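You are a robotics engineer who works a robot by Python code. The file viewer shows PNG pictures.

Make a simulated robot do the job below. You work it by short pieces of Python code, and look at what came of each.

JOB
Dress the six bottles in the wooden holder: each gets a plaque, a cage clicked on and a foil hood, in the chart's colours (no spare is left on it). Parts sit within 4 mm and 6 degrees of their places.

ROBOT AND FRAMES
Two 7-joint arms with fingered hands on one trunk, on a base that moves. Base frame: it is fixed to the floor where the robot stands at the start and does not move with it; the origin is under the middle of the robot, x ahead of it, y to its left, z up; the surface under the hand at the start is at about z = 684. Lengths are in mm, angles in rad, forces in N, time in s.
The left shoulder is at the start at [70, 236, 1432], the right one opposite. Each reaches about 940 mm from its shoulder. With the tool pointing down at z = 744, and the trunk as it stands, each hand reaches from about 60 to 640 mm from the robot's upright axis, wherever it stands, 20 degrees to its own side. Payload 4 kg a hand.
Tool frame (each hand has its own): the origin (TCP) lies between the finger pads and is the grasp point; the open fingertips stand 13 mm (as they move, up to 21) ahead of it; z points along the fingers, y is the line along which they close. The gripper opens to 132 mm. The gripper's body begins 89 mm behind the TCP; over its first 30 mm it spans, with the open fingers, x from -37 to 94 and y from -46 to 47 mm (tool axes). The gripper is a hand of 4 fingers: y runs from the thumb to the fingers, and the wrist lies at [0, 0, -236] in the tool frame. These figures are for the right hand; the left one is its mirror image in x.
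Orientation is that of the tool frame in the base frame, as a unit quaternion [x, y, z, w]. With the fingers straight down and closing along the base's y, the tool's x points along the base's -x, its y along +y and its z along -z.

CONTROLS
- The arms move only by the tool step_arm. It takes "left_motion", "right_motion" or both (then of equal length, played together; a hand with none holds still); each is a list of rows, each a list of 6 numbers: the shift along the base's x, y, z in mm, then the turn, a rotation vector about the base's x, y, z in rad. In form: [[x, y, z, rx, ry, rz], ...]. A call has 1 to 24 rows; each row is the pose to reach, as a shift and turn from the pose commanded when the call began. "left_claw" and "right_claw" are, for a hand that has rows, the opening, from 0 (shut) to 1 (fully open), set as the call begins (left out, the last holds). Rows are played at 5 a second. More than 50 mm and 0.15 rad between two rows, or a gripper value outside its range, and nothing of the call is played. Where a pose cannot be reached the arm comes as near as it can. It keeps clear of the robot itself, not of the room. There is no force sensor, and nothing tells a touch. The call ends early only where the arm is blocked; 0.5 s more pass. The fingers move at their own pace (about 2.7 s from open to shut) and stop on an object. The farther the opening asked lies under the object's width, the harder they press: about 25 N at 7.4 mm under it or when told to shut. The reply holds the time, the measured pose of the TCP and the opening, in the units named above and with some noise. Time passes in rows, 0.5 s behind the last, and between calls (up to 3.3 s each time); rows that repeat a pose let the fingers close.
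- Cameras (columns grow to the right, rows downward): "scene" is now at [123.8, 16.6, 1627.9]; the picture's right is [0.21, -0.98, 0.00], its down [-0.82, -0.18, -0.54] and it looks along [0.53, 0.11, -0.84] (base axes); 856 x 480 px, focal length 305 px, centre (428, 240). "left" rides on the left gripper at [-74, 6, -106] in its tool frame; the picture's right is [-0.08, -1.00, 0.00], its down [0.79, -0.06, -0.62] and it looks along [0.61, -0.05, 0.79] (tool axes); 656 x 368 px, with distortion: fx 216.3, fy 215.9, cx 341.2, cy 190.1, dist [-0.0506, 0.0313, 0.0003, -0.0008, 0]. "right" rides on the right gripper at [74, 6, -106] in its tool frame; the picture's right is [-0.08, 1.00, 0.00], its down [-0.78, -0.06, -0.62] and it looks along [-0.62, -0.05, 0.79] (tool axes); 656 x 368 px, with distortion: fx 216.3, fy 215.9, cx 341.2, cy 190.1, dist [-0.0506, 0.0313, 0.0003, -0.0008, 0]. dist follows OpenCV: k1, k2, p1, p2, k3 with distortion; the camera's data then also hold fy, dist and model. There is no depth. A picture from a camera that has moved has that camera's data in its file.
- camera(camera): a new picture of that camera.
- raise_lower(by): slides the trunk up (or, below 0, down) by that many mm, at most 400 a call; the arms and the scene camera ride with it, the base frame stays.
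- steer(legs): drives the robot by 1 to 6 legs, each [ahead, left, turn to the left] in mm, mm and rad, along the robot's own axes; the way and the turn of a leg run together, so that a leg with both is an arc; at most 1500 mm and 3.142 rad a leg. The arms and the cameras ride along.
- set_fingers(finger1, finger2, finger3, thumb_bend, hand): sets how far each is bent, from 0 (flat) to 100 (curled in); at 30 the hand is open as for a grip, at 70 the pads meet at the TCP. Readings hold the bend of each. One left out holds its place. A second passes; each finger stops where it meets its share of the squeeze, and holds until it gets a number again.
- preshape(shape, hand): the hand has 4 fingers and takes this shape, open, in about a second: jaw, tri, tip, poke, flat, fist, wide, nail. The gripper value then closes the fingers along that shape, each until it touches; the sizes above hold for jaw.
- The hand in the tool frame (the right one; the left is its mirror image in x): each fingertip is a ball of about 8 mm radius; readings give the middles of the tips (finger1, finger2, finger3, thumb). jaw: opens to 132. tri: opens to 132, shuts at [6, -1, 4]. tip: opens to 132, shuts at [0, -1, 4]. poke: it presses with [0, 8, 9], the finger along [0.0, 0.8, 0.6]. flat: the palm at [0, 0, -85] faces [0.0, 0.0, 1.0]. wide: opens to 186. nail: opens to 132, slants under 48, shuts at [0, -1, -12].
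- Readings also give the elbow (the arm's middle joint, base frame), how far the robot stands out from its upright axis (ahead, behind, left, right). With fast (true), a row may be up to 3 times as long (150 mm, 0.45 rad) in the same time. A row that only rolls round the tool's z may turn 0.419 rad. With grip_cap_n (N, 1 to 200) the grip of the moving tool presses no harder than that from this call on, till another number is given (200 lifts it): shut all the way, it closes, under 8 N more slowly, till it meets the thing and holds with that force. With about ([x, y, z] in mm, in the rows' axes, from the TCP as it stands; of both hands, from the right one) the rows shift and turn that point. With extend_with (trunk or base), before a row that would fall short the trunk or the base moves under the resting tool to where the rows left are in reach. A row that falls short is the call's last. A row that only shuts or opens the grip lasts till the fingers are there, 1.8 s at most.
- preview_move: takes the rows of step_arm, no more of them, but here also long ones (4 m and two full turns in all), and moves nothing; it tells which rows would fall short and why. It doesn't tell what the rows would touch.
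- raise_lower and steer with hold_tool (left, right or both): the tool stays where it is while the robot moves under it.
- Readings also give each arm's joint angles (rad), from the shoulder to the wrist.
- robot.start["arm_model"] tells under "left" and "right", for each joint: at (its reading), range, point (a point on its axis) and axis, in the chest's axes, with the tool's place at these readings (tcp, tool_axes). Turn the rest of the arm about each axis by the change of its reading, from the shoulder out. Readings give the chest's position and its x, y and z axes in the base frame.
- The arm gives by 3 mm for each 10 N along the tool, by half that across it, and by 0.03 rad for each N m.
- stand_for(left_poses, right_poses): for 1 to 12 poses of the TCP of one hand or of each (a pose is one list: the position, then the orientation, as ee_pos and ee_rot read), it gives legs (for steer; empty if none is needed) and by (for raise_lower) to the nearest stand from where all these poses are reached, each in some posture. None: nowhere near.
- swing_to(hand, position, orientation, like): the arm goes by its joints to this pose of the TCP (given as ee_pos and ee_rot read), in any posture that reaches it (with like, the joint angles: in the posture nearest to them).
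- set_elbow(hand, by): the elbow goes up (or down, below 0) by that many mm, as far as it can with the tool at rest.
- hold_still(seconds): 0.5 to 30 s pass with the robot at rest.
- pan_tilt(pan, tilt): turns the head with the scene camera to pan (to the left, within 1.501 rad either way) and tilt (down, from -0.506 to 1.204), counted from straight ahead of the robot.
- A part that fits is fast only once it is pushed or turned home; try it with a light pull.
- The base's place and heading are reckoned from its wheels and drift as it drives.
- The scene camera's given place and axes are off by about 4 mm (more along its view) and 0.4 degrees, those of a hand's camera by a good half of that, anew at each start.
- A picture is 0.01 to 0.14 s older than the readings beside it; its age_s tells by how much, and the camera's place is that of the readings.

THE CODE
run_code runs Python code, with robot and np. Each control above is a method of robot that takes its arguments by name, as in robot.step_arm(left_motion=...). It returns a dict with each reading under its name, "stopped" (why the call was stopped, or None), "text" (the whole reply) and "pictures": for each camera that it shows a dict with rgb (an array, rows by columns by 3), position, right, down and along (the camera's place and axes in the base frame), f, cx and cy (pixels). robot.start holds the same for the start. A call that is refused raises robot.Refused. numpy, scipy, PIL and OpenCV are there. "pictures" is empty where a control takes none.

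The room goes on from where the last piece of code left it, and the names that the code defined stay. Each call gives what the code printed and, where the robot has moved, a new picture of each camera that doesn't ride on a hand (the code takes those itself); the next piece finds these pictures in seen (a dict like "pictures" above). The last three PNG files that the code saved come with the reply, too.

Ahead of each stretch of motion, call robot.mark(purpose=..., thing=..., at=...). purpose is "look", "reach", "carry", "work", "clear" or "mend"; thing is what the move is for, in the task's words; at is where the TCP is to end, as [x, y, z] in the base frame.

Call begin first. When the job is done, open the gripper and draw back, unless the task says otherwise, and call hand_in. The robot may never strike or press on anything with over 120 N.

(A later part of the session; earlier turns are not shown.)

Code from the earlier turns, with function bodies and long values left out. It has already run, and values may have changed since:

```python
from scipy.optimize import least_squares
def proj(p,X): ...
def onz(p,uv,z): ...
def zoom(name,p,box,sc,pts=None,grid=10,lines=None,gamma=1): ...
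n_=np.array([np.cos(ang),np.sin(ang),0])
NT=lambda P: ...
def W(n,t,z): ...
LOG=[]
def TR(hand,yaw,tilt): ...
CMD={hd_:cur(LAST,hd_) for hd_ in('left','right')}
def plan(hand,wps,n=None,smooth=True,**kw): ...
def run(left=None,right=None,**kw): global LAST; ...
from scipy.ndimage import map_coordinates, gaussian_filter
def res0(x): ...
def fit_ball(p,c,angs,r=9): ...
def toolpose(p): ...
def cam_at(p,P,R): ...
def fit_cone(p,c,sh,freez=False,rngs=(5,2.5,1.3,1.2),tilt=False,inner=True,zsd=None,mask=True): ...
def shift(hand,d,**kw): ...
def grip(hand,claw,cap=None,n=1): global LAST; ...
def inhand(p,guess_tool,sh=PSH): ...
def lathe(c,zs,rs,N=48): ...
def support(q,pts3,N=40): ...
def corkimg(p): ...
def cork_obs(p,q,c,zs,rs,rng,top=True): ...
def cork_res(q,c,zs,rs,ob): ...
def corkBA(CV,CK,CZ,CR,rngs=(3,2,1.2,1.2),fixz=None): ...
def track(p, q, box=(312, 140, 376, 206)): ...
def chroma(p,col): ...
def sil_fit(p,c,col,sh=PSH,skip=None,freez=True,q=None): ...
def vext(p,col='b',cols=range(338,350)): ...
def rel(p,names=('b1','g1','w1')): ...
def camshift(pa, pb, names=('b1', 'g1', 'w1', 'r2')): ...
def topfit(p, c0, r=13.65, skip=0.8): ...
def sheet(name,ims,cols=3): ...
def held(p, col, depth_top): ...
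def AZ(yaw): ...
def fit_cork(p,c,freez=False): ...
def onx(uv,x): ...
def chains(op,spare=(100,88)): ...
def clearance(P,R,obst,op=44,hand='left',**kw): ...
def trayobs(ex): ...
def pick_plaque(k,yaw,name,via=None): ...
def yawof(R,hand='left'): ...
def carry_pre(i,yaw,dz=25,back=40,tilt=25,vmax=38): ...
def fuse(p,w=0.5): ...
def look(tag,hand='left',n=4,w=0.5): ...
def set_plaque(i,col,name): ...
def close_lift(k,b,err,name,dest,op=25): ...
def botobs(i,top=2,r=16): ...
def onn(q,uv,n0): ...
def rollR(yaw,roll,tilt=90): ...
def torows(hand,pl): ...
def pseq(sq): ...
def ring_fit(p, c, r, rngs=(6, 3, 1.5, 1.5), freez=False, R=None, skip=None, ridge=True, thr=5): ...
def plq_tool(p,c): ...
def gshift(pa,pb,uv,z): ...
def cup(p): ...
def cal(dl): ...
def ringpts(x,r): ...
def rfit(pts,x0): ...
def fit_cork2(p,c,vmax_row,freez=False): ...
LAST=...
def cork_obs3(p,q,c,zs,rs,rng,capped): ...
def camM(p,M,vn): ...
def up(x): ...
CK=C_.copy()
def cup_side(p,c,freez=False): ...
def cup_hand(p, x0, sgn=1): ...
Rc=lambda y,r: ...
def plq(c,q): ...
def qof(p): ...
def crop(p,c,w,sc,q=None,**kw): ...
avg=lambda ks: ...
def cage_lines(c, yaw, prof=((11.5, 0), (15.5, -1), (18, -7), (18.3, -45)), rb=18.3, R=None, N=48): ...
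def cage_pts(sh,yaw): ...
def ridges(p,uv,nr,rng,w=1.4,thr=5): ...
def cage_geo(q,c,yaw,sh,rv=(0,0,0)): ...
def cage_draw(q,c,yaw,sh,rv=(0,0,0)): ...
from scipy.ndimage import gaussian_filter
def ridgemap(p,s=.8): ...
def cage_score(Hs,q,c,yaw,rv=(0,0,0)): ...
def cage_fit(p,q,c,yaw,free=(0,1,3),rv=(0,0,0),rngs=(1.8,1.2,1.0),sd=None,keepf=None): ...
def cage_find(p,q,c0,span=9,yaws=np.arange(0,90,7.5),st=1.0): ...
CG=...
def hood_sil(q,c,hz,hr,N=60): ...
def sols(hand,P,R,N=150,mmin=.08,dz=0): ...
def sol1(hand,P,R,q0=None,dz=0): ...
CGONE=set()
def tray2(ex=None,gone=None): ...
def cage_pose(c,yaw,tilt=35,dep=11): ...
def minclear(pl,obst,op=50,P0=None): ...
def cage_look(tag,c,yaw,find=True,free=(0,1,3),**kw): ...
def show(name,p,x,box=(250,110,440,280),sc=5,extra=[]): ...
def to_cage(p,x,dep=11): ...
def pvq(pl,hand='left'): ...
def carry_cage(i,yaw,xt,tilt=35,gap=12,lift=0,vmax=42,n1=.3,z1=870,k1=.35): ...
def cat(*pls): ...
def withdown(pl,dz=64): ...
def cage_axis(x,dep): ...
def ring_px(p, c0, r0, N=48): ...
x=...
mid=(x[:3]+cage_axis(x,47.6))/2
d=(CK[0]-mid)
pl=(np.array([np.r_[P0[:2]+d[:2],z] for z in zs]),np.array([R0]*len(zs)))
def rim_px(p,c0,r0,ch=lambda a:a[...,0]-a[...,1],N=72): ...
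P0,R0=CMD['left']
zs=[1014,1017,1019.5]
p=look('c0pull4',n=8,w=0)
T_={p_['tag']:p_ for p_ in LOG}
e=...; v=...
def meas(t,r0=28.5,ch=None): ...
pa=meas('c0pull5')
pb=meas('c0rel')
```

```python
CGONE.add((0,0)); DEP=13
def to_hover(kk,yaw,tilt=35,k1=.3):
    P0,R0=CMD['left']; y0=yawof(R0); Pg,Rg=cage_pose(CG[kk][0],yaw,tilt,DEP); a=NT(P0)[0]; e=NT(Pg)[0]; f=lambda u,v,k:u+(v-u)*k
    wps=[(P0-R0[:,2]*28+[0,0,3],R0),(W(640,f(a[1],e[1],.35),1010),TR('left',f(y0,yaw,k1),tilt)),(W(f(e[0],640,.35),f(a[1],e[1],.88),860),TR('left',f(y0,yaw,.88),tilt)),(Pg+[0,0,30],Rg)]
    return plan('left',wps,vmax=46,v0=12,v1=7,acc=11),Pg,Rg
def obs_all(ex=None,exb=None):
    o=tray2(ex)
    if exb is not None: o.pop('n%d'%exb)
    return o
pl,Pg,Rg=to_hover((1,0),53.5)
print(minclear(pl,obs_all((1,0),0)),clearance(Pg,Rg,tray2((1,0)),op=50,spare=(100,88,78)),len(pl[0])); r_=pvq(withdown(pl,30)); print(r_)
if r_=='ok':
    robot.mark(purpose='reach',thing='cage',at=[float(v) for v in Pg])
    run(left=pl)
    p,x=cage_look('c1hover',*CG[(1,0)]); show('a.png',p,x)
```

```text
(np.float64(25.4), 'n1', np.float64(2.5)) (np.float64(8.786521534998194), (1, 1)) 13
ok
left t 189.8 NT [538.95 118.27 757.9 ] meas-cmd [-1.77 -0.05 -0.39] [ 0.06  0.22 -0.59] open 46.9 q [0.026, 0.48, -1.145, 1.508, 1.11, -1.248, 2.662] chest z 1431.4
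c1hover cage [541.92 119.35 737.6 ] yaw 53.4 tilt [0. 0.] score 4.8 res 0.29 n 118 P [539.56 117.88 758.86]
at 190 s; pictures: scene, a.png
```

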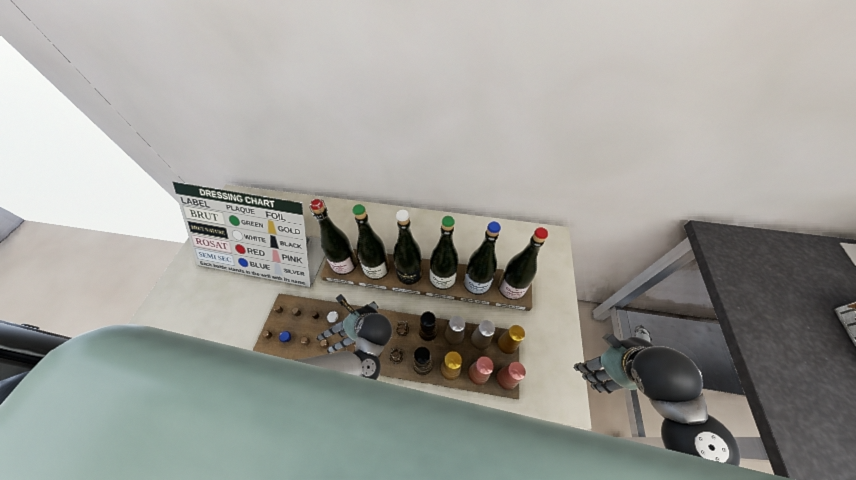

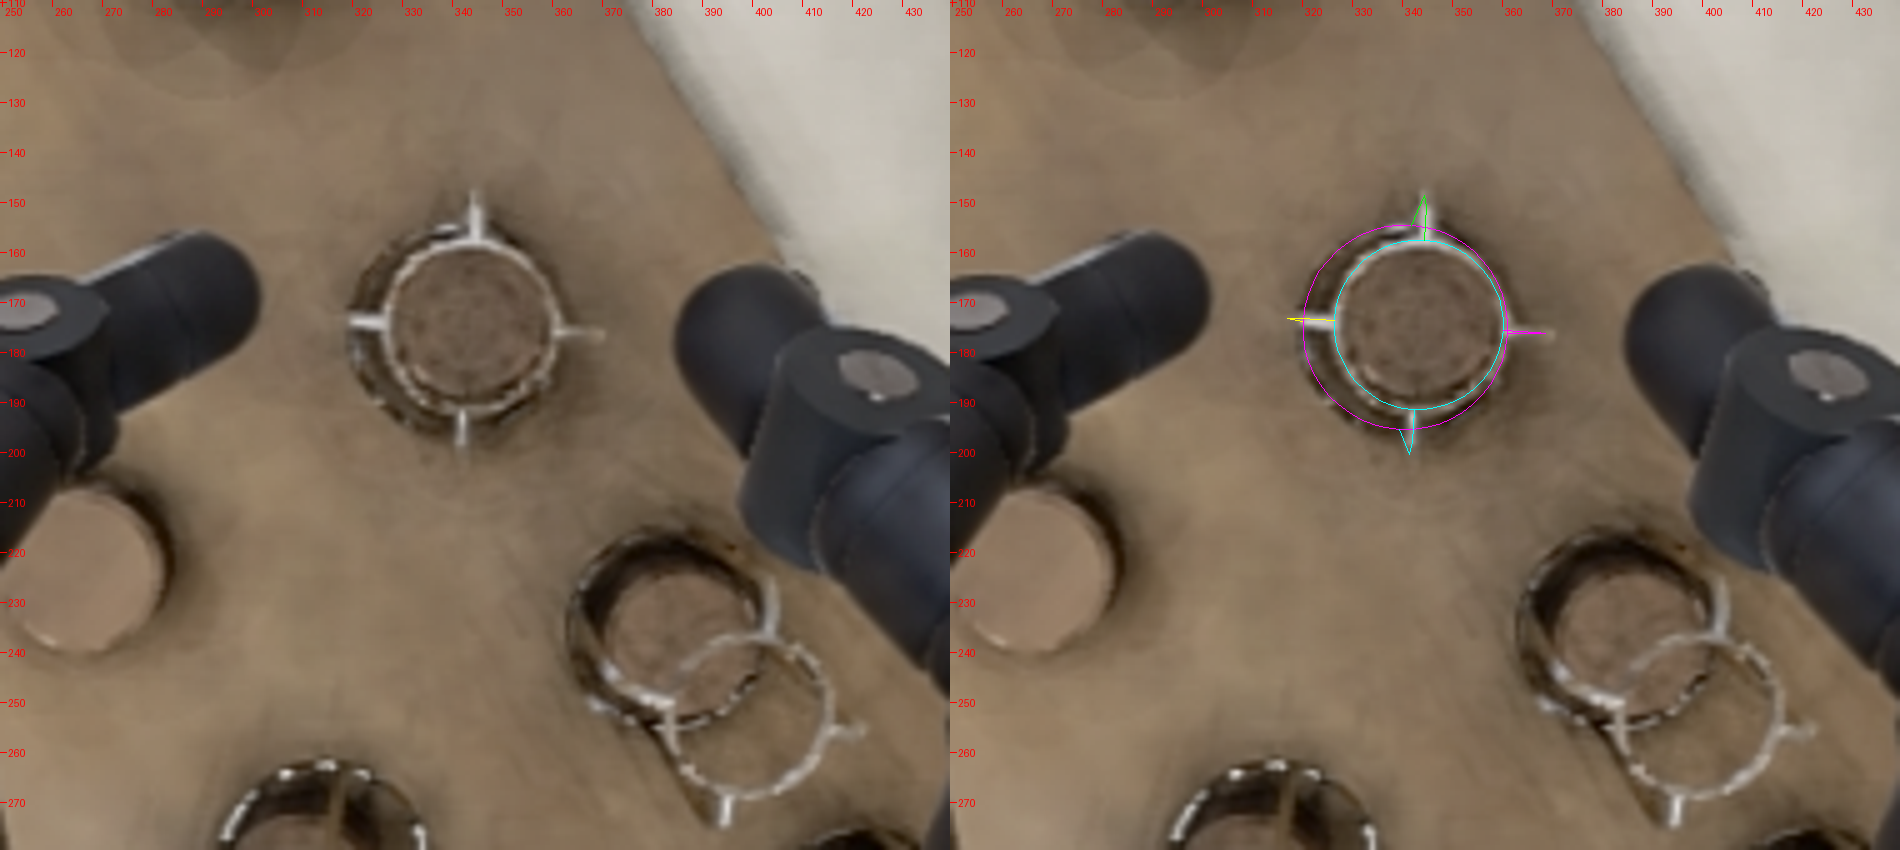

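```python
def pick_cage(tag,p,x,op=29):
    d=to_cage(p,x,DEP+1); P0,R0=CMD['left']
    run(left=plan('left',[(P0+d*[.85,.85,.4],R0),(P0+d,R0)],vmax=14,v0=10,v1=6,acc=6))
    p,x=cage_look(tag+'down',x[:3],x[3],find=False,free=(0,1,2,3),rngs=(3,1.8,1.2,1)); d=to_cage(p,x,DEP); print('left over',NT(d)[0])
    if np.abs(d[:2]).max()>4.5: show('a.png',p,x); return None,None
    d=d*[.8,.8,.5]; P0,R0=CMD['left']
    run(left=(np.array([P0+d]*3),np.array([R0]*3)),left_claw=op/132,grip_cap_n=200)
    p,x=cage_look(tag+'grip',x[:3],x[3],find=False,free=(0,1,2,3),rngs=(3,1.8,1.2,1)); xt=p['R'].T@(x[:3]-p['P']); print('in hand',xt,NT(to_cage(p,x,DEP))[0],'yaw diff',(x[3]-yawof(p['R'])+45)%90-45)
    show('a.png',p,x); return p,xt
p,XT=pick_cage('c1',p,x)
for yaw in(45,35,25):
    pl=carry_cage(1,yaw,XT,lift=28,n1=.42); print(yaw,len(pl[0]),pvq(withdown(pl,70)))
```

```text
left t 191.1 NT [539.04 117.01 727.9 ] meas-cmd [-1.77 -1.11  1.18] [ 0.06  0.22 -0.59] open 46.9 q [-0.066, 0.365, -0.955, 1.382, 1.009, -1.084, 2.627] chest z 1431.6
c1down cage [543.55 119.37 736.49] yaw 54.5 tilt [0. 0.] score 0.0 res 0.24 n 119 P [539.52 117.31 727.42]
left over [ 2.01  0.36 -0.24]
left t 192.1 NT [541.55 118.33 727.1 ] meas-cmd [-1.16  0.12  0.5 ] [ 0.14  0.23 -0.4 ] open 34.6 q [-0.065, 0.365, -0.951, 1.382, 1.005, -1.086, 2.627] chest z 1431.5
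c1grip cage [543.11 119.   736.75] yaw 53.0 tilt [0. 0.] score 0.0 res 0.35 n 119 P [541.35 117.97 727.19]
in hand [-7.02 -0.74 -6.76] [-0.25 -0.68  0.25] yaw diff -0.5794072219808228
45 15 ok
35 15 ok
25 15 ok
at 192 s; pictures: scene, a.png
```

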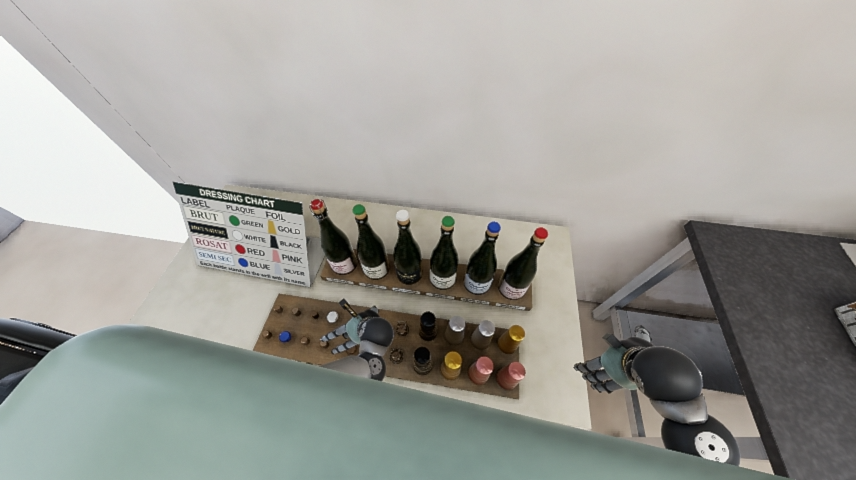

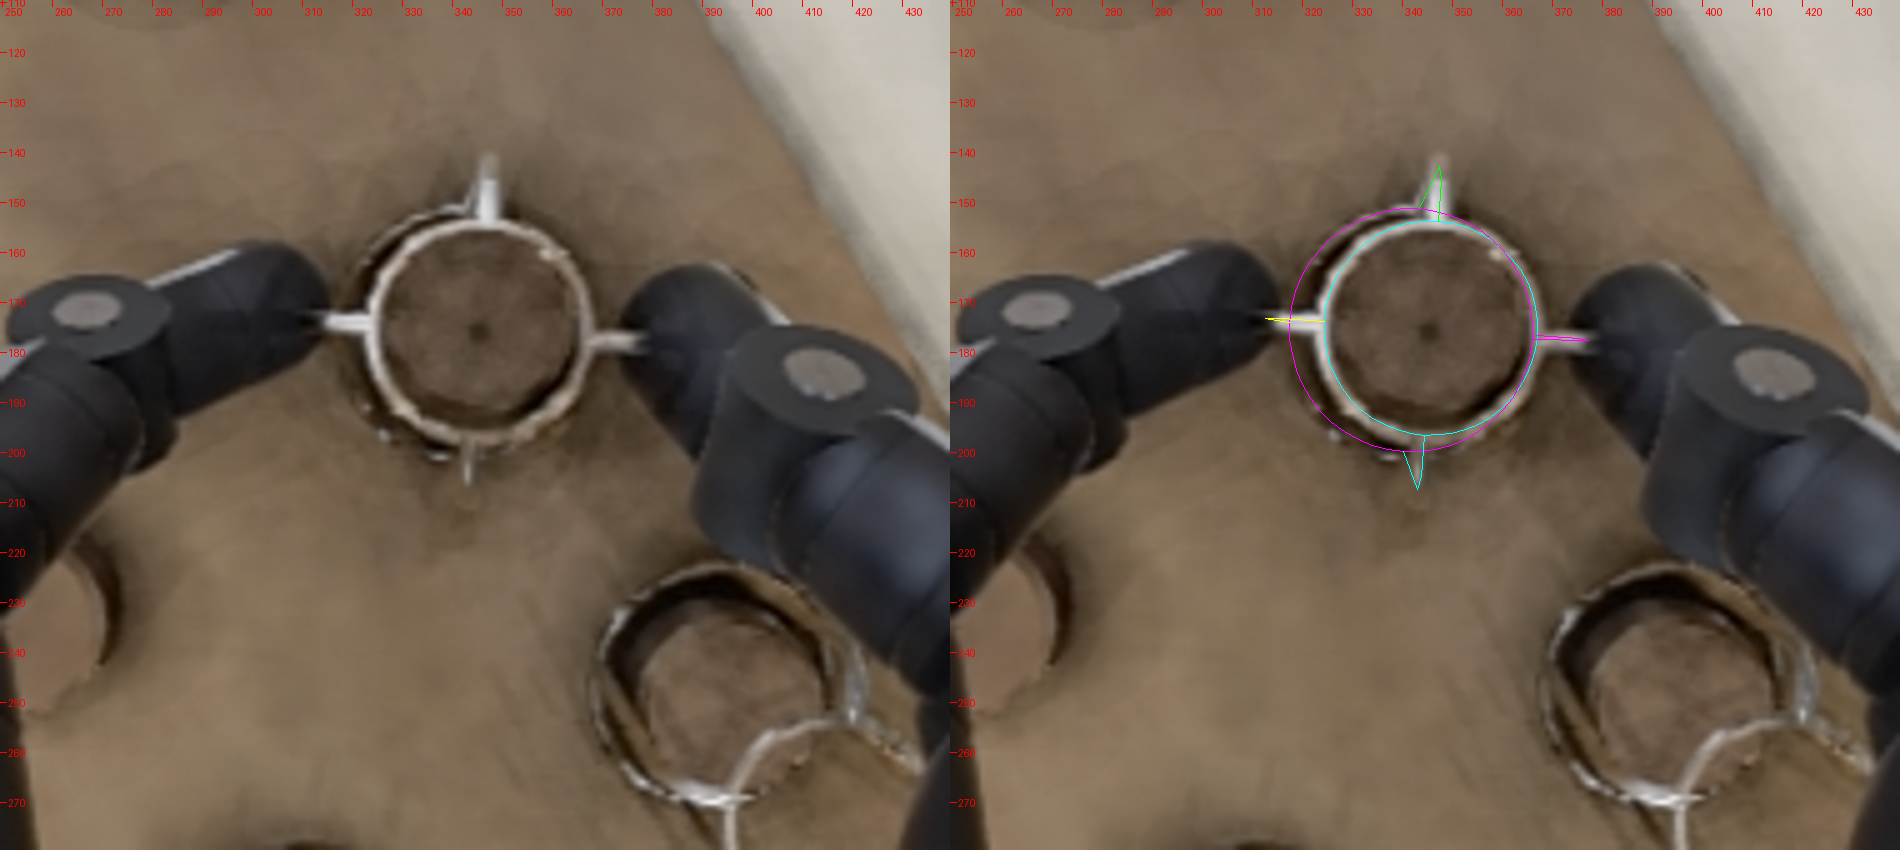

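```python
CH={'r':lambda a:a[...,0]-a[...,1],'g':lambda a:a[...,1]-a[...,0],'b':lambda a:a[...,2]-a[...,0],'w':lambda a:a[...,2]}
PCOL='rgwgbr'
def over_cage(tag,i,yaw,XT,**kw):
    pl=carry_cage(i,yaw,XT,lift=28,**kw); r_=pvq(withdown(pl,70))
    if r_!='ok': print(r_); return None,None,None
    robot.mark(purpose='carry',thing='cage',at=[float(v) for v in pl[0][-1]-[0,0,60]])
    if not run(left=pl): return None,None,None
    p=look(tag+'over',n=8,w=.3); x,e,n=cage_fit(p,p['q'],p['P']+p['R']@XT,yaw,free=(0,1,3,4,5),rngs=(2,1.2,1),sd=[.7,.7,1,3,2,2]); print('in hand',p['R'].T@(x[:3]-p['P']),XT,x[3:],e,n,NT(x[:3]))
    u=proj(p['q'],CK[i]+[0,0,-5.9])[0]; r0=16.4*216.1/np.linalg.norm(p['q']['position']-CK[i]+[0,0,5.9])
    w=rim_px(p,u,r0,CH[PCOL[i]]); pc=onz(p['q'],w[:2],CK[i][2]-5.9)[0]; print('plaque px',w,'expected',u,r0,NT(pc),NT(CK[i]))
    show('a.png',p,x,box=(285,115,405,235),sc=7,extra=plq(np.r_[pc[:2],CK[i][2]],p['q'])); return p,x,pc
p,x,pc=over_cage('c1',1,43,XT,n1=.42)
```

```text
left t 195.8 NT [ 728.55  103.97 1080.2 ] meas-cmd [ 0.64 -2.54  0.43] [0.22 0.19 0.12] open 34.0 q [0.653, 0.721, -1.093, 2.007, 0.848, -1.967, 2.475] chest z 1432.4
in hand [-7.13 -0.18 -6.69] [-7.02 -0.74 -6.76] [42.22 -1.11 -1.98] 0.2944882473585017 121 [[ 729.98  106.68 1089.64]]
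plaque px [342.07 176.33  17.19] expected [339.99 174.67] 19.26080133173415 [[ 730.76  105.08 1021.83]] [[ 730.44  107.32 1027.73]]
at 196 s; pictures: scene, a.png
```

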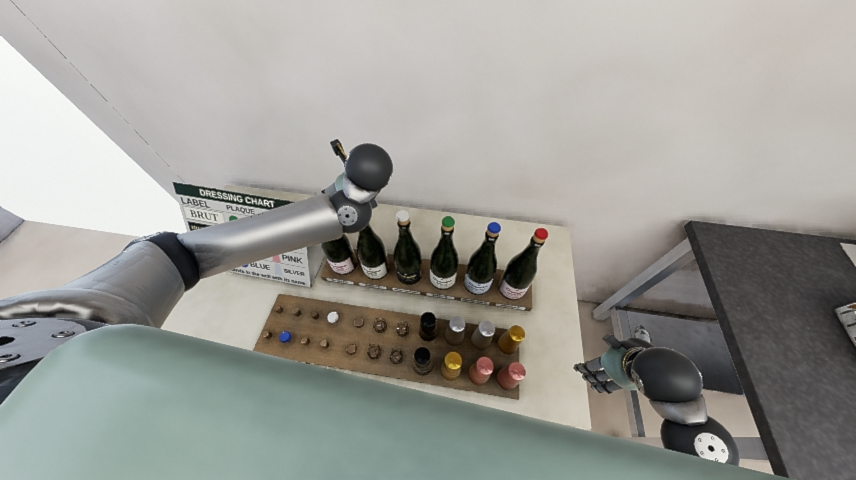

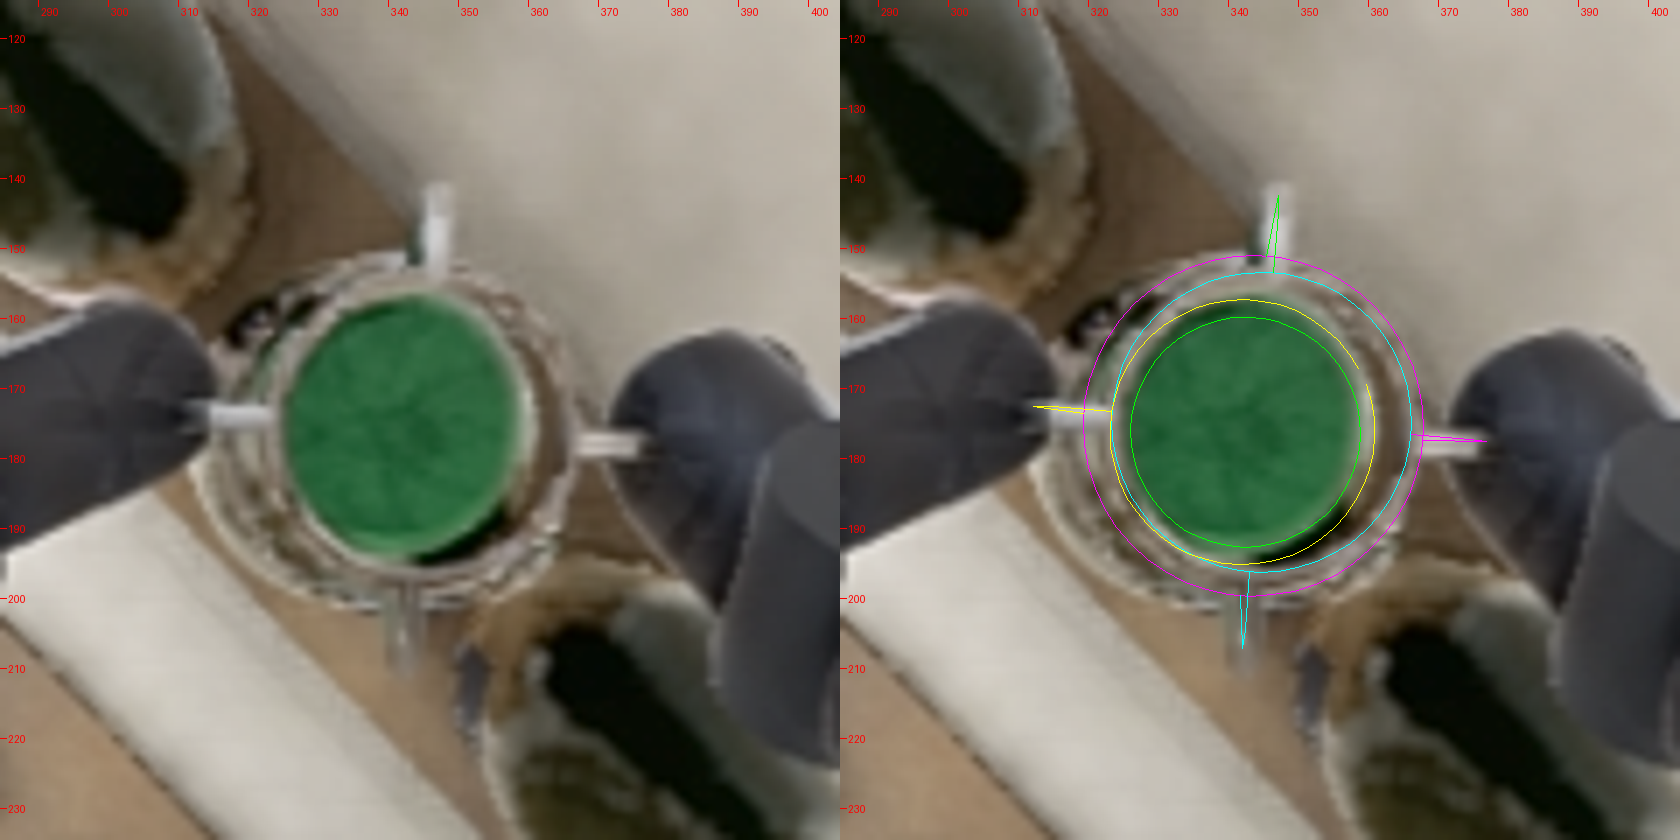

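```python
def press_cage(tag,i,p,x,pc,over=9):
    mid=(x[:3]*.7+cage_axis(x,47.6)*.3); d=(pc*.5+CK[i]*.5-mid)[:2]; D=x[2]-1030.0; print('shift',d,D)
    P0,R0=CMD['left']; zs=P0[2]-np.array([7,19,33,D-13,D-4,D+2,D+6,D+over,D+over])
    robot.mark(purpose='work',thing='cage',at=[float(v) for v in np.r_[P0[:2]+d,P0[2]-D]])
    if not run(left=(np.array([np.r_[P0[:2]+d,z] for z in zs]),np.array([R0]*len(zs)))): return
    return meas(tag+'press',29.3,CH[PCOL[i]])
def pull_cage(tag,i,up=10):
    P0,R0=CMD['left']; zs=P0[2]+np.array([3,6.5,up])
    run(left=(np.array([np.r_[P0[:2],z] for z in zs]),np.array([R0]*len(zs))),left_claw=33.5/132)
    return meas(tag+'pull',28.6,CH[PCOL[i]])
pa=press_cage('c1',1,p,x,pc)
zoom('a.png',pa,(285,115,405,235),6,gamma=.75)
```

```text
shift [ 0.23 -0.03] 59.64306384222459
left t 197.9 NT [ 729.28  104.81 1014.8 ] meas-cmd [ 0.9  -1.5   3.68] [ 0.17 -0.04 -0.22] open 34.3 q [0.538, 0.668, -1.086, 1.894, 0.902, -1.799, 2.442] chest z 1432.6
c1press [345.36 174.73  23.  ] [343.4  174.62  29.85] ratio 0.771 plaque dist 118.73 Pz 1015.1 lag 4.0
at 198 s; pictures: scene, a.png
```

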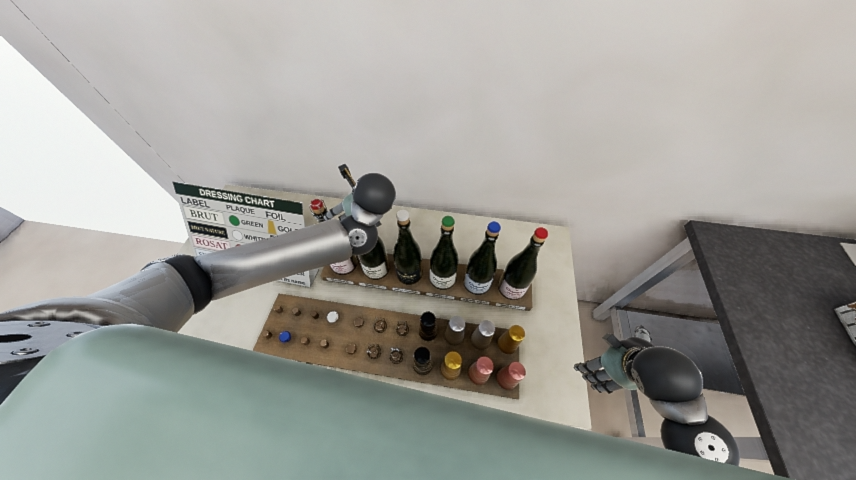

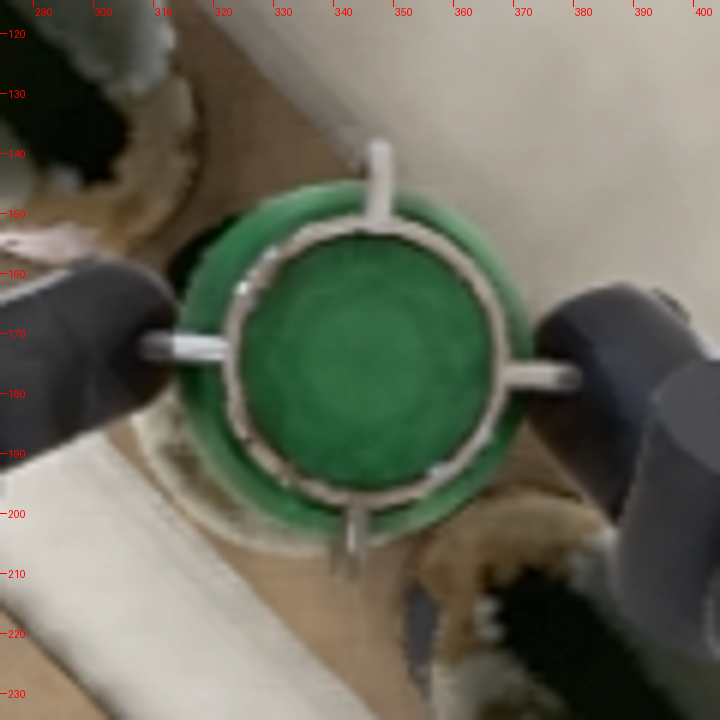

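```python
pb=pull_cage('c1',1,10)
sheet('a.png',[zoom(None,p_,(285,115,405,235),6,gamma=.75) for p_ in(pa,pb)],2)
```

```text
left t 199.0 NT [ 727.88  105.79 1020.1 ] meas-cmd [-0.7  -0.9  -1.02] [ 0.1   0.24 -0.48] open 35.2 q [0.546, 0.677, -1.087, 1.909, 0.897, -1.817, 2.443] chest z 1431.4
c1pull [345.65 174.38  21.97] [343.65 174.23  28.55] ratio 0.769 plaque dist 124.15 Pz 1020.2 lag -0.9
at 199 s; pictures: scene, a.png
```

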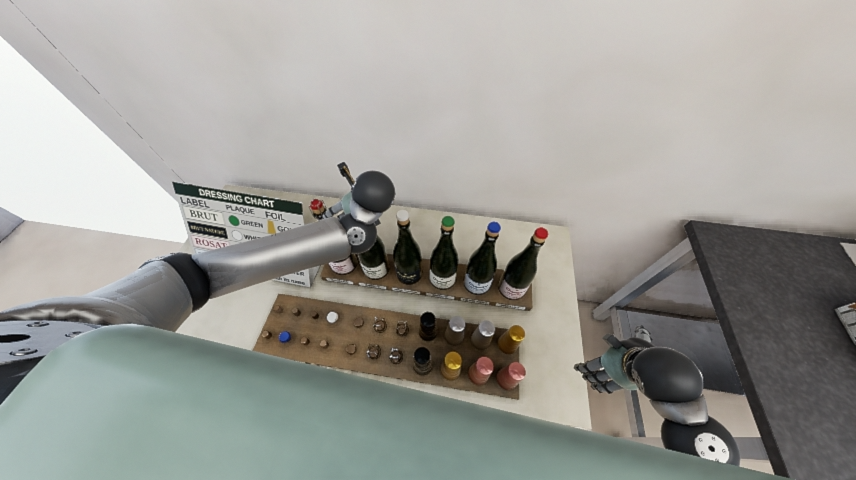

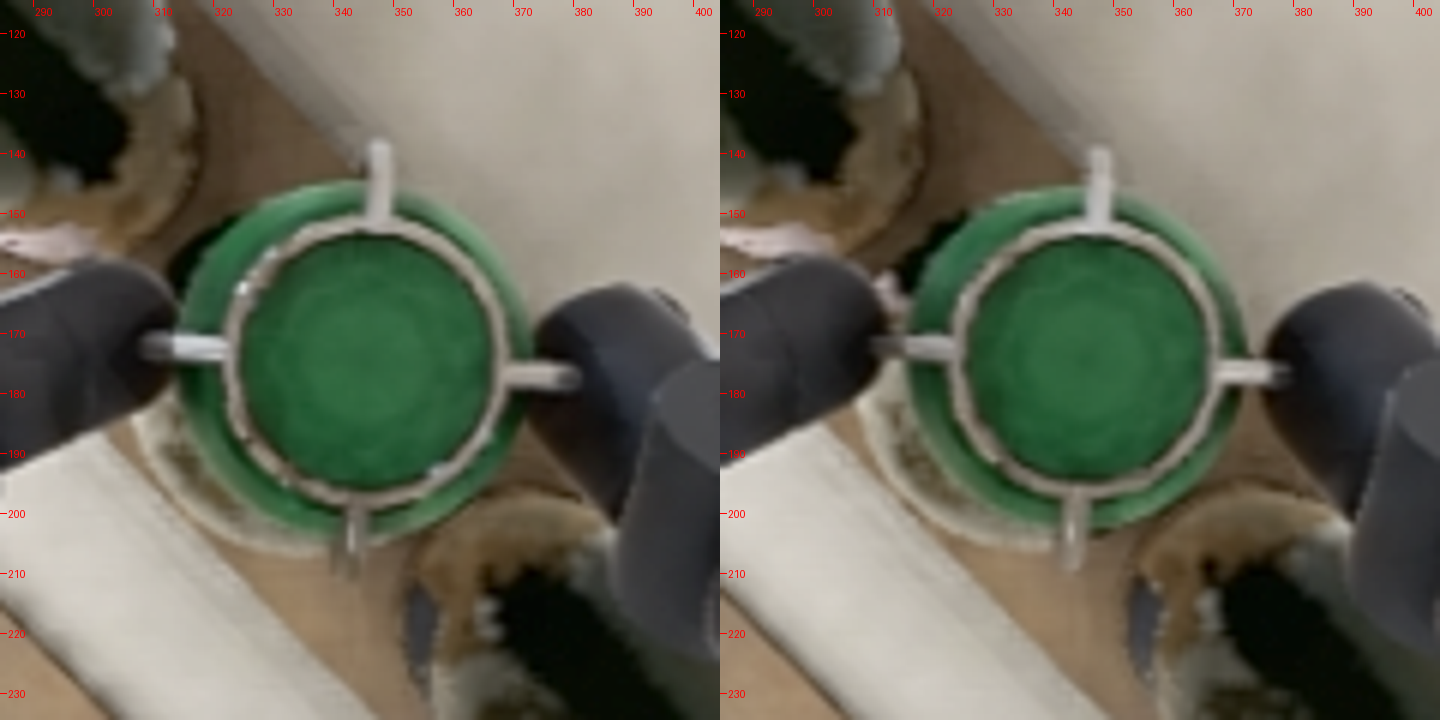

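```python
run(left=shift('left',[0,0,3],n=1)); pc_=meas('c1pull2',28,CH['g'])
sheet('a.png',[zoom(None,p_,(285,115,405,235),6,gamma=.75) for p_ in(pb,pc_)],2)
```

```text
left t 199.7 NT [ 728.64  106.73 1024.  ] meas-cmd [-0.2   0.2  -0.12] [ 0.1   0.24 -0.48] open 35.3 q [0.552, 0.682, -1.087, 1.918, 0.894, -1.827, 2.445] chest z 1431.4
c1pull2 [344.14 174.53  21.59] [342.59 174.35  27.74] ratio 0.778 plaque dist 127.77 Pz 1024.2 lag 0.0
at 200 s; pictures: scene, a.png
```

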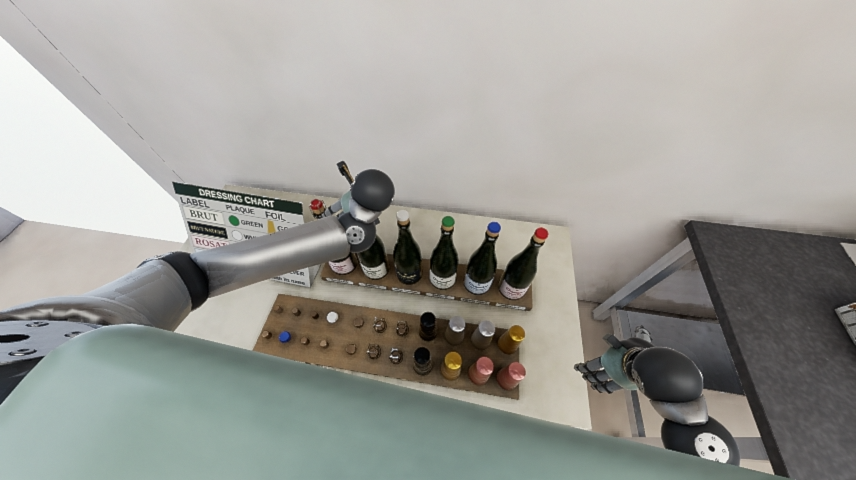

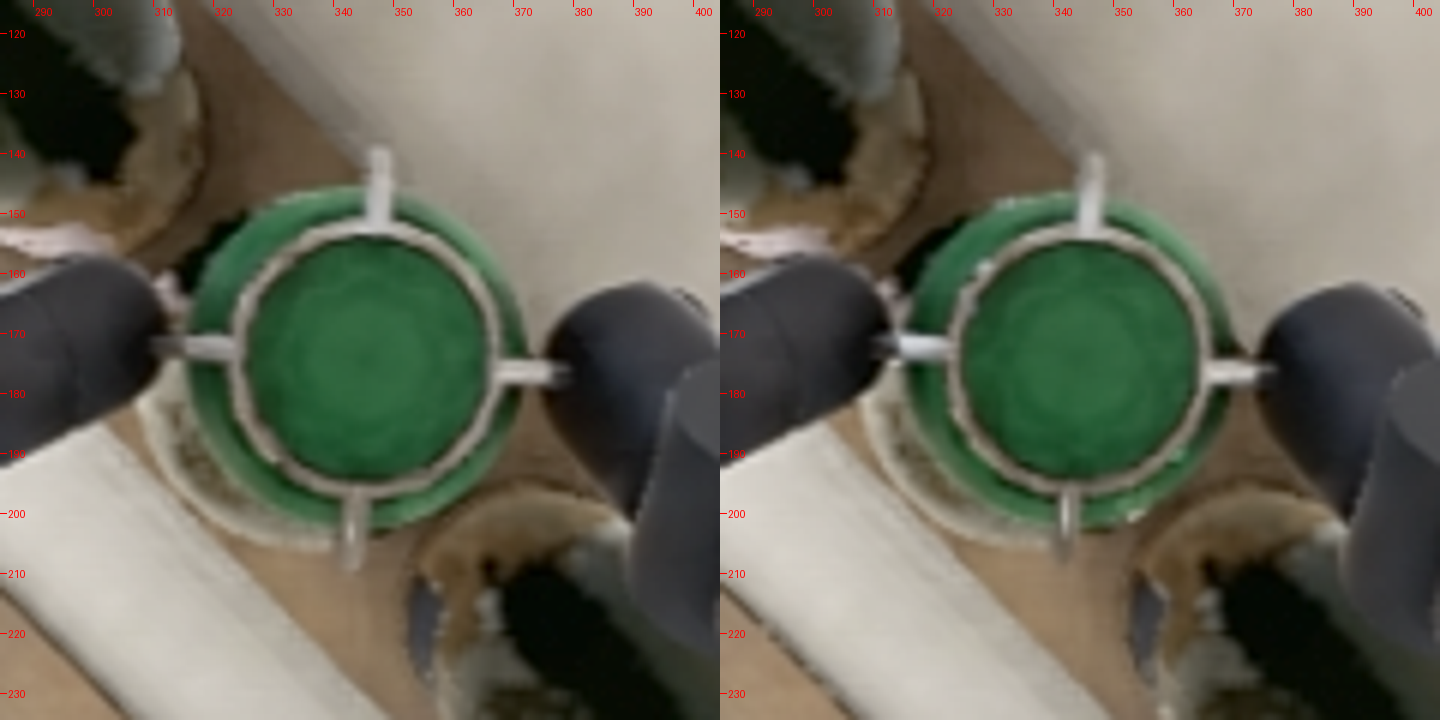

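```python
def reg(pa,pb,c,r_in,r_out,chan,ca=None,excl=True):
    A=gaussian_filter(chan(np.asarray(pa['rgb']).astype(float)),.6); B=gaussian_filter(chan(np.asarray(pb['rgb']).astype(float)),.6)
    a=np.linspace(0,2*np.pi,180,endpoint=False); 
    if excl: a=a[np.abs(((np.degrees(a)-3+45)%90)-45)>12]
    rr=np.arange(r_in,r_out,.4); D=(np.c_[np.cos(a),np.sin(a)][:,None]*rr[None,:,None])
    I=lambda M,P:map_coordinates(M,[P[...,1],P[...,0]],order=3)
    nz=lambda X:(X-X.mean(1,keepdims=True))/(X.std(1,keepdims=True)+4)
    ref=nz(I(A,c+D)); best=None
    for s0 in(.93,.96,1.,1.04):
        s_=least_squares(lambda v:(nz(I(B,v[:2]+D*v[2]))-ref).ravel(),[*(c if ca is None else ca),s0],loss='soft_l1',f_scale=.3)
        if best is None or s_.cost<best.cost: best=s_
    return best.x
T_={p_['tag']:p_ for p_ in LOG}
def cmp(t0,ts,col):
    v=ring_px(T_[t0],(344,173),22.5)[0]; w=rim_px(T_[t0],v[:2]+[-1,1],29.4,CH[col]); wh=lambda a:a.min(2)
    for t in ts:
        vb=ring_px(T_[t],(344,173),21.8)[0]
        a=reg(T_[t0],T_[t],v[:2],v[2]-4,v[2]+3,wh,vb[:2]); b=reg(T_[t0],T_[t],w[:2],w[2]-3,w[2]+3,CH[col],vb[:2]+[-1,1])
        d0=16.4*216.1/w[2]; dr=d0-8.2
        print(t,'ring scale %.4f plaque %.4f'%(a[2],b[2]),'hand up %.1f'%(d0/b[2]-d0),'cage up %.1f'%((d0/b[2]-d0)-(dr/a[2]-dr)),'cmd up %.1f'%(T_[t]['cmd'][0][2]-T_[t0]['cmd'][0][2]),'Pz up %.1f'%(T_[t]['P'][2]-T_[t0]['P'][2]))
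cmp('c1press',['c1pull','c1pull2'],'g')
cmp('c0press3',['c0in','c0press','c0pull','c0press2','c0pull4','c0pull5','c0rel'],'r')
```

```text
c1pull ring scale 0.9555 plaque 0.9575 hand up 5.3 cage up 0.1 cmd up 10.0 Pz up 5.1
c1pull2 ring scale 0.9321 plaque 0.9299 hand up 9.0 cage up 0.9 cmd up 13.0 Pz up 9.1
c0in ring scale 0.9432 plaque 0.9272 hand up 9.5 cage up 2.7 cmd up 15.8 Pz up 11.3
c0press ring scale 0.9827 plaque 0.9805 hand up 2.4 cage up 0.4 cmd up 5.8 Pz up 2.3
c0pull ring scale 0.9495 plaque 0.9295 hand up 9.2 cage up 3.2 cmd up 15.8 Pz up 9.7
c0press2 ring scale 0.9696 plaque 0.9688 hand up 3.9 cage up 0.4 cmd up 3.0 Pz up 3.4
c0pull4 ring scale 0.9828 plaque 0.9860 hand up 1.7 cage up -0.3 cmd up 8.5 Pz up 2.5
c0pull5 ring scale 0.9601 plaque 0.9645 hand up 4.4 cage up -0.2 cmd up 10.5 Pz up 5.1
c0rel ring scale 0.9551 plaque 0.9579 hand up 5.3 cage up 0.0 cmd up 10.5 Pz up 5.7
at 200 s; pictures: none, as the robot has not moved
```

```python
run(left=shift('left',[0,0,4],n=1)); pd_=meas('c1pull3',27,CH['g'])
T_={p_['tag']:p_ for p_ in LOG}
cmp('c1press',['c1pull','c1pull2','c1pull3'],'g')
sheet('a.png',[zoom(None,p_,(285,115,405,235),6,gamma=.75) for p_ in(pc_,pd_)],2)
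```

```text
left t 200.4 NT [ 729.25  107.5  1027.8 ] meas-cmd [ 0.2   1.1  -0.32] [ 0.1   0.24 -0.48] open 34.8 q [0.559, 0.686, -1.086, 1.925, 0.89, -1.836, 2.449] chest z 1431.4
c1pull3 [342.92 172.61  24.02] [343.14 175.69  26.84] ratio 0.895 plaque dist 132.03 Pz 1027.6 lag -0.5
c1pull ring scale 0.9555 plaque 0.9575 hand up 5.3 cage up 0.1 cmd up 10.0 Pz up 5.1
c1pull2 ring scale 0.9321 plaque 0.9299 hand up 9.0 cage up 0.9 cmd up 13.0 Pz up 9.1
c1pull3 ring scale 0.8924 plaque 0.9006 hand up 13.1 cage up -0.2 cmd up 17.0 Pz up 12.5
at 200 s; pictures: scene, a.png
```

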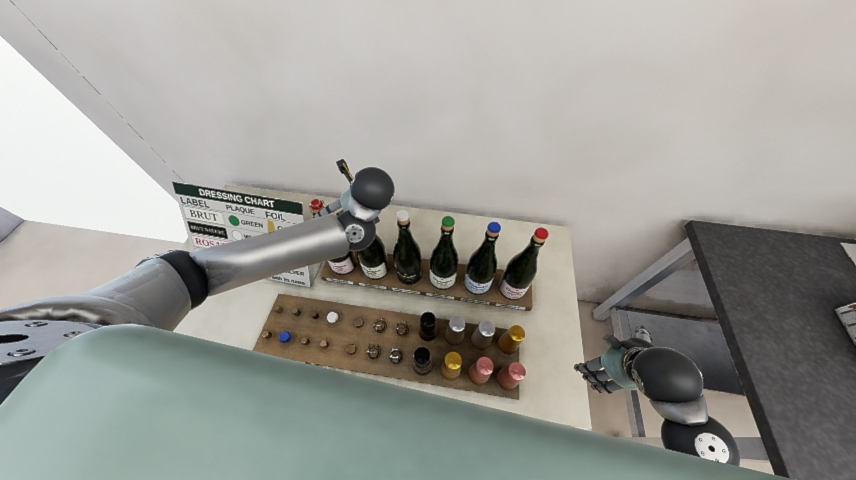

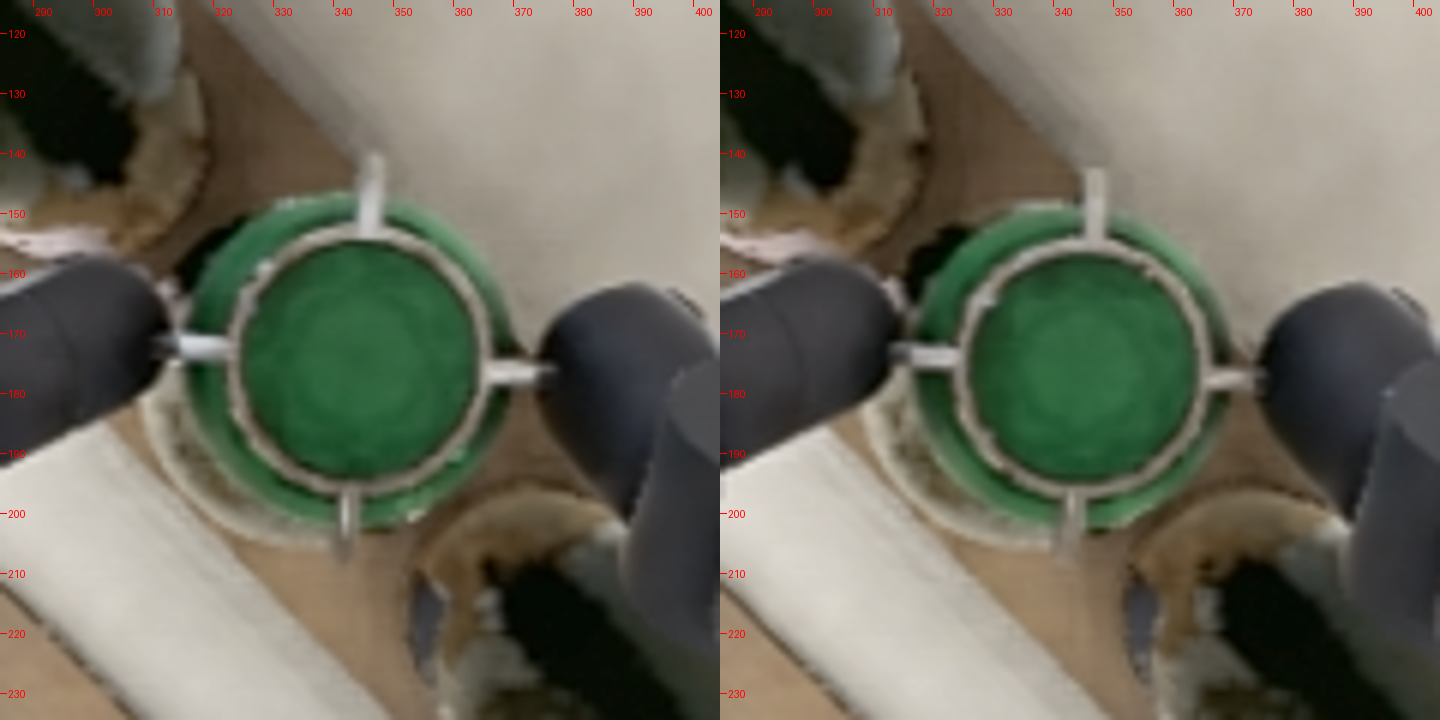

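```python
CGONE.add((1,0))
def to_hover(kk,yaw,tilt=35,k1=.3,k2=.88,up=12,nm=640):
    P0,R0=CMD['left']; y0=yawof(R0); Pg,Rg=cage_pose(CG[kk][0],yaw,tilt,DEP); a=NT(P0)[0]; e=NT(Pg)[0]; f=lambda u,v,k:u+(v-u)*k
    wps=[(P0+[0,0,up]-AZ(y0)*2,R0),(P0+[0,0,up+8]-AZ(y0)*16-n_*22,TR('left',f(y0,yaw,.04),tilt)),(W(nm,f(a[1],e[1],.35),1010),TR('left',f(y0,yaw,k1),tilt)),(W(f(e[0],nm,.35),f(a[1],e[1],.88),860),TR('left',f(y0,yaw,k2),tilt)),(Pg+[0,0,30],Rg)]
    return plan('left',wps,vmax=46,v0=8,v1=7,acc=10),Pg,Rg
for k1,k2 in((.3,.88),(.15,.7),(.1,.5),(.5,.95)):
    pl,Pg,Rg=to_hover((1,1),-45.5,k1=k1,k2=k2)
    print(k1,minclear(pl,obs_all((1,1),1)),clearance(Pg,Rg,tray2((1,1)),op=48,spare=(100,88,78)),len(pl[0]),pvq(withdown(pl,30)))
```

```text
0.3 (np.float64(27.0), (1, 2), np.float64(16.0)) (np.float64(8.937797787246822), (0, 1)) 17 ok
0.15 (np.float64(27.0), (1, 2), np.float64(15.0)) (np.float64(8.937797787246822), (0, 1)) 16 ok
0.1 (np.float64(27.0), (1, 2), np.float64(15.0)) (np.float64(8.937797787246822), (0, 1)) 17 ok
0.5 (np.float64(27.0), (1, 2), np.float64(17.0)) (np.float64(8.937797787246822), (0, 1)) 18 row 9 (row 9: the arm would meet the robot's body; short by 12.0 mm and 0.087 rad; another posture of the arm reaches the last pose; with extend_with
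at 200 s; pictures: scene
```

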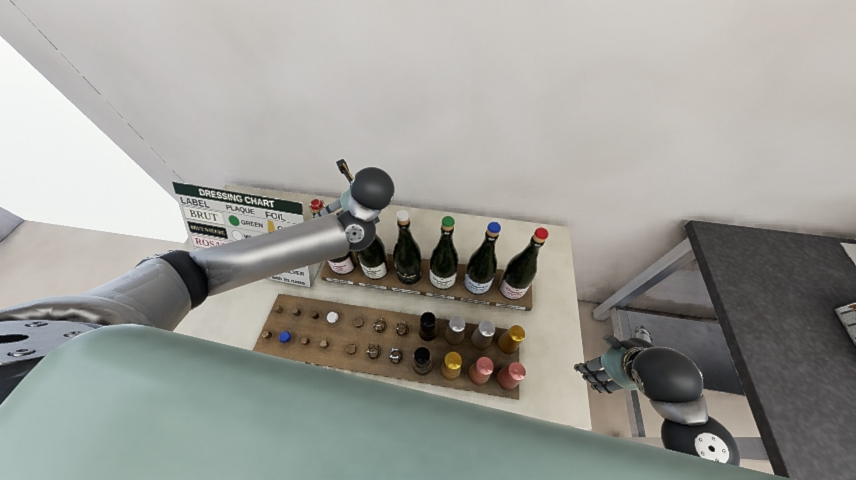

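```python
pl,Pg,Rg=to_hover((1,1),-45.5,k1=.15,k2=.7)
robot.mark(purpose='reach',thing='cage',at=[float(v) for v in Pg])
run(left=pl,left_claw=48/132)
p,x=cage_look('c2hover',*CG[(1,1)]); show('a.png',p,x)
```

```text
left t 204.3 NT [541.25  52.43 759.6 ] meas-cmd [-2.04 -1.59  1.31] [ 0.13 -0.1  -0.25] open 47.0 q [-0.34, 0.625, -0.363, 1.644, -0.44, -0.354, 1.864] chest z 1431.2
c2hover cage [545.36  51.85 737.6 ] yaw 44.6 tilt [0. 0.] score 4.6 res 0.24 n 108 P [541.93  52.97 759.61]
at 204 s; pictures: scene, a.png
```

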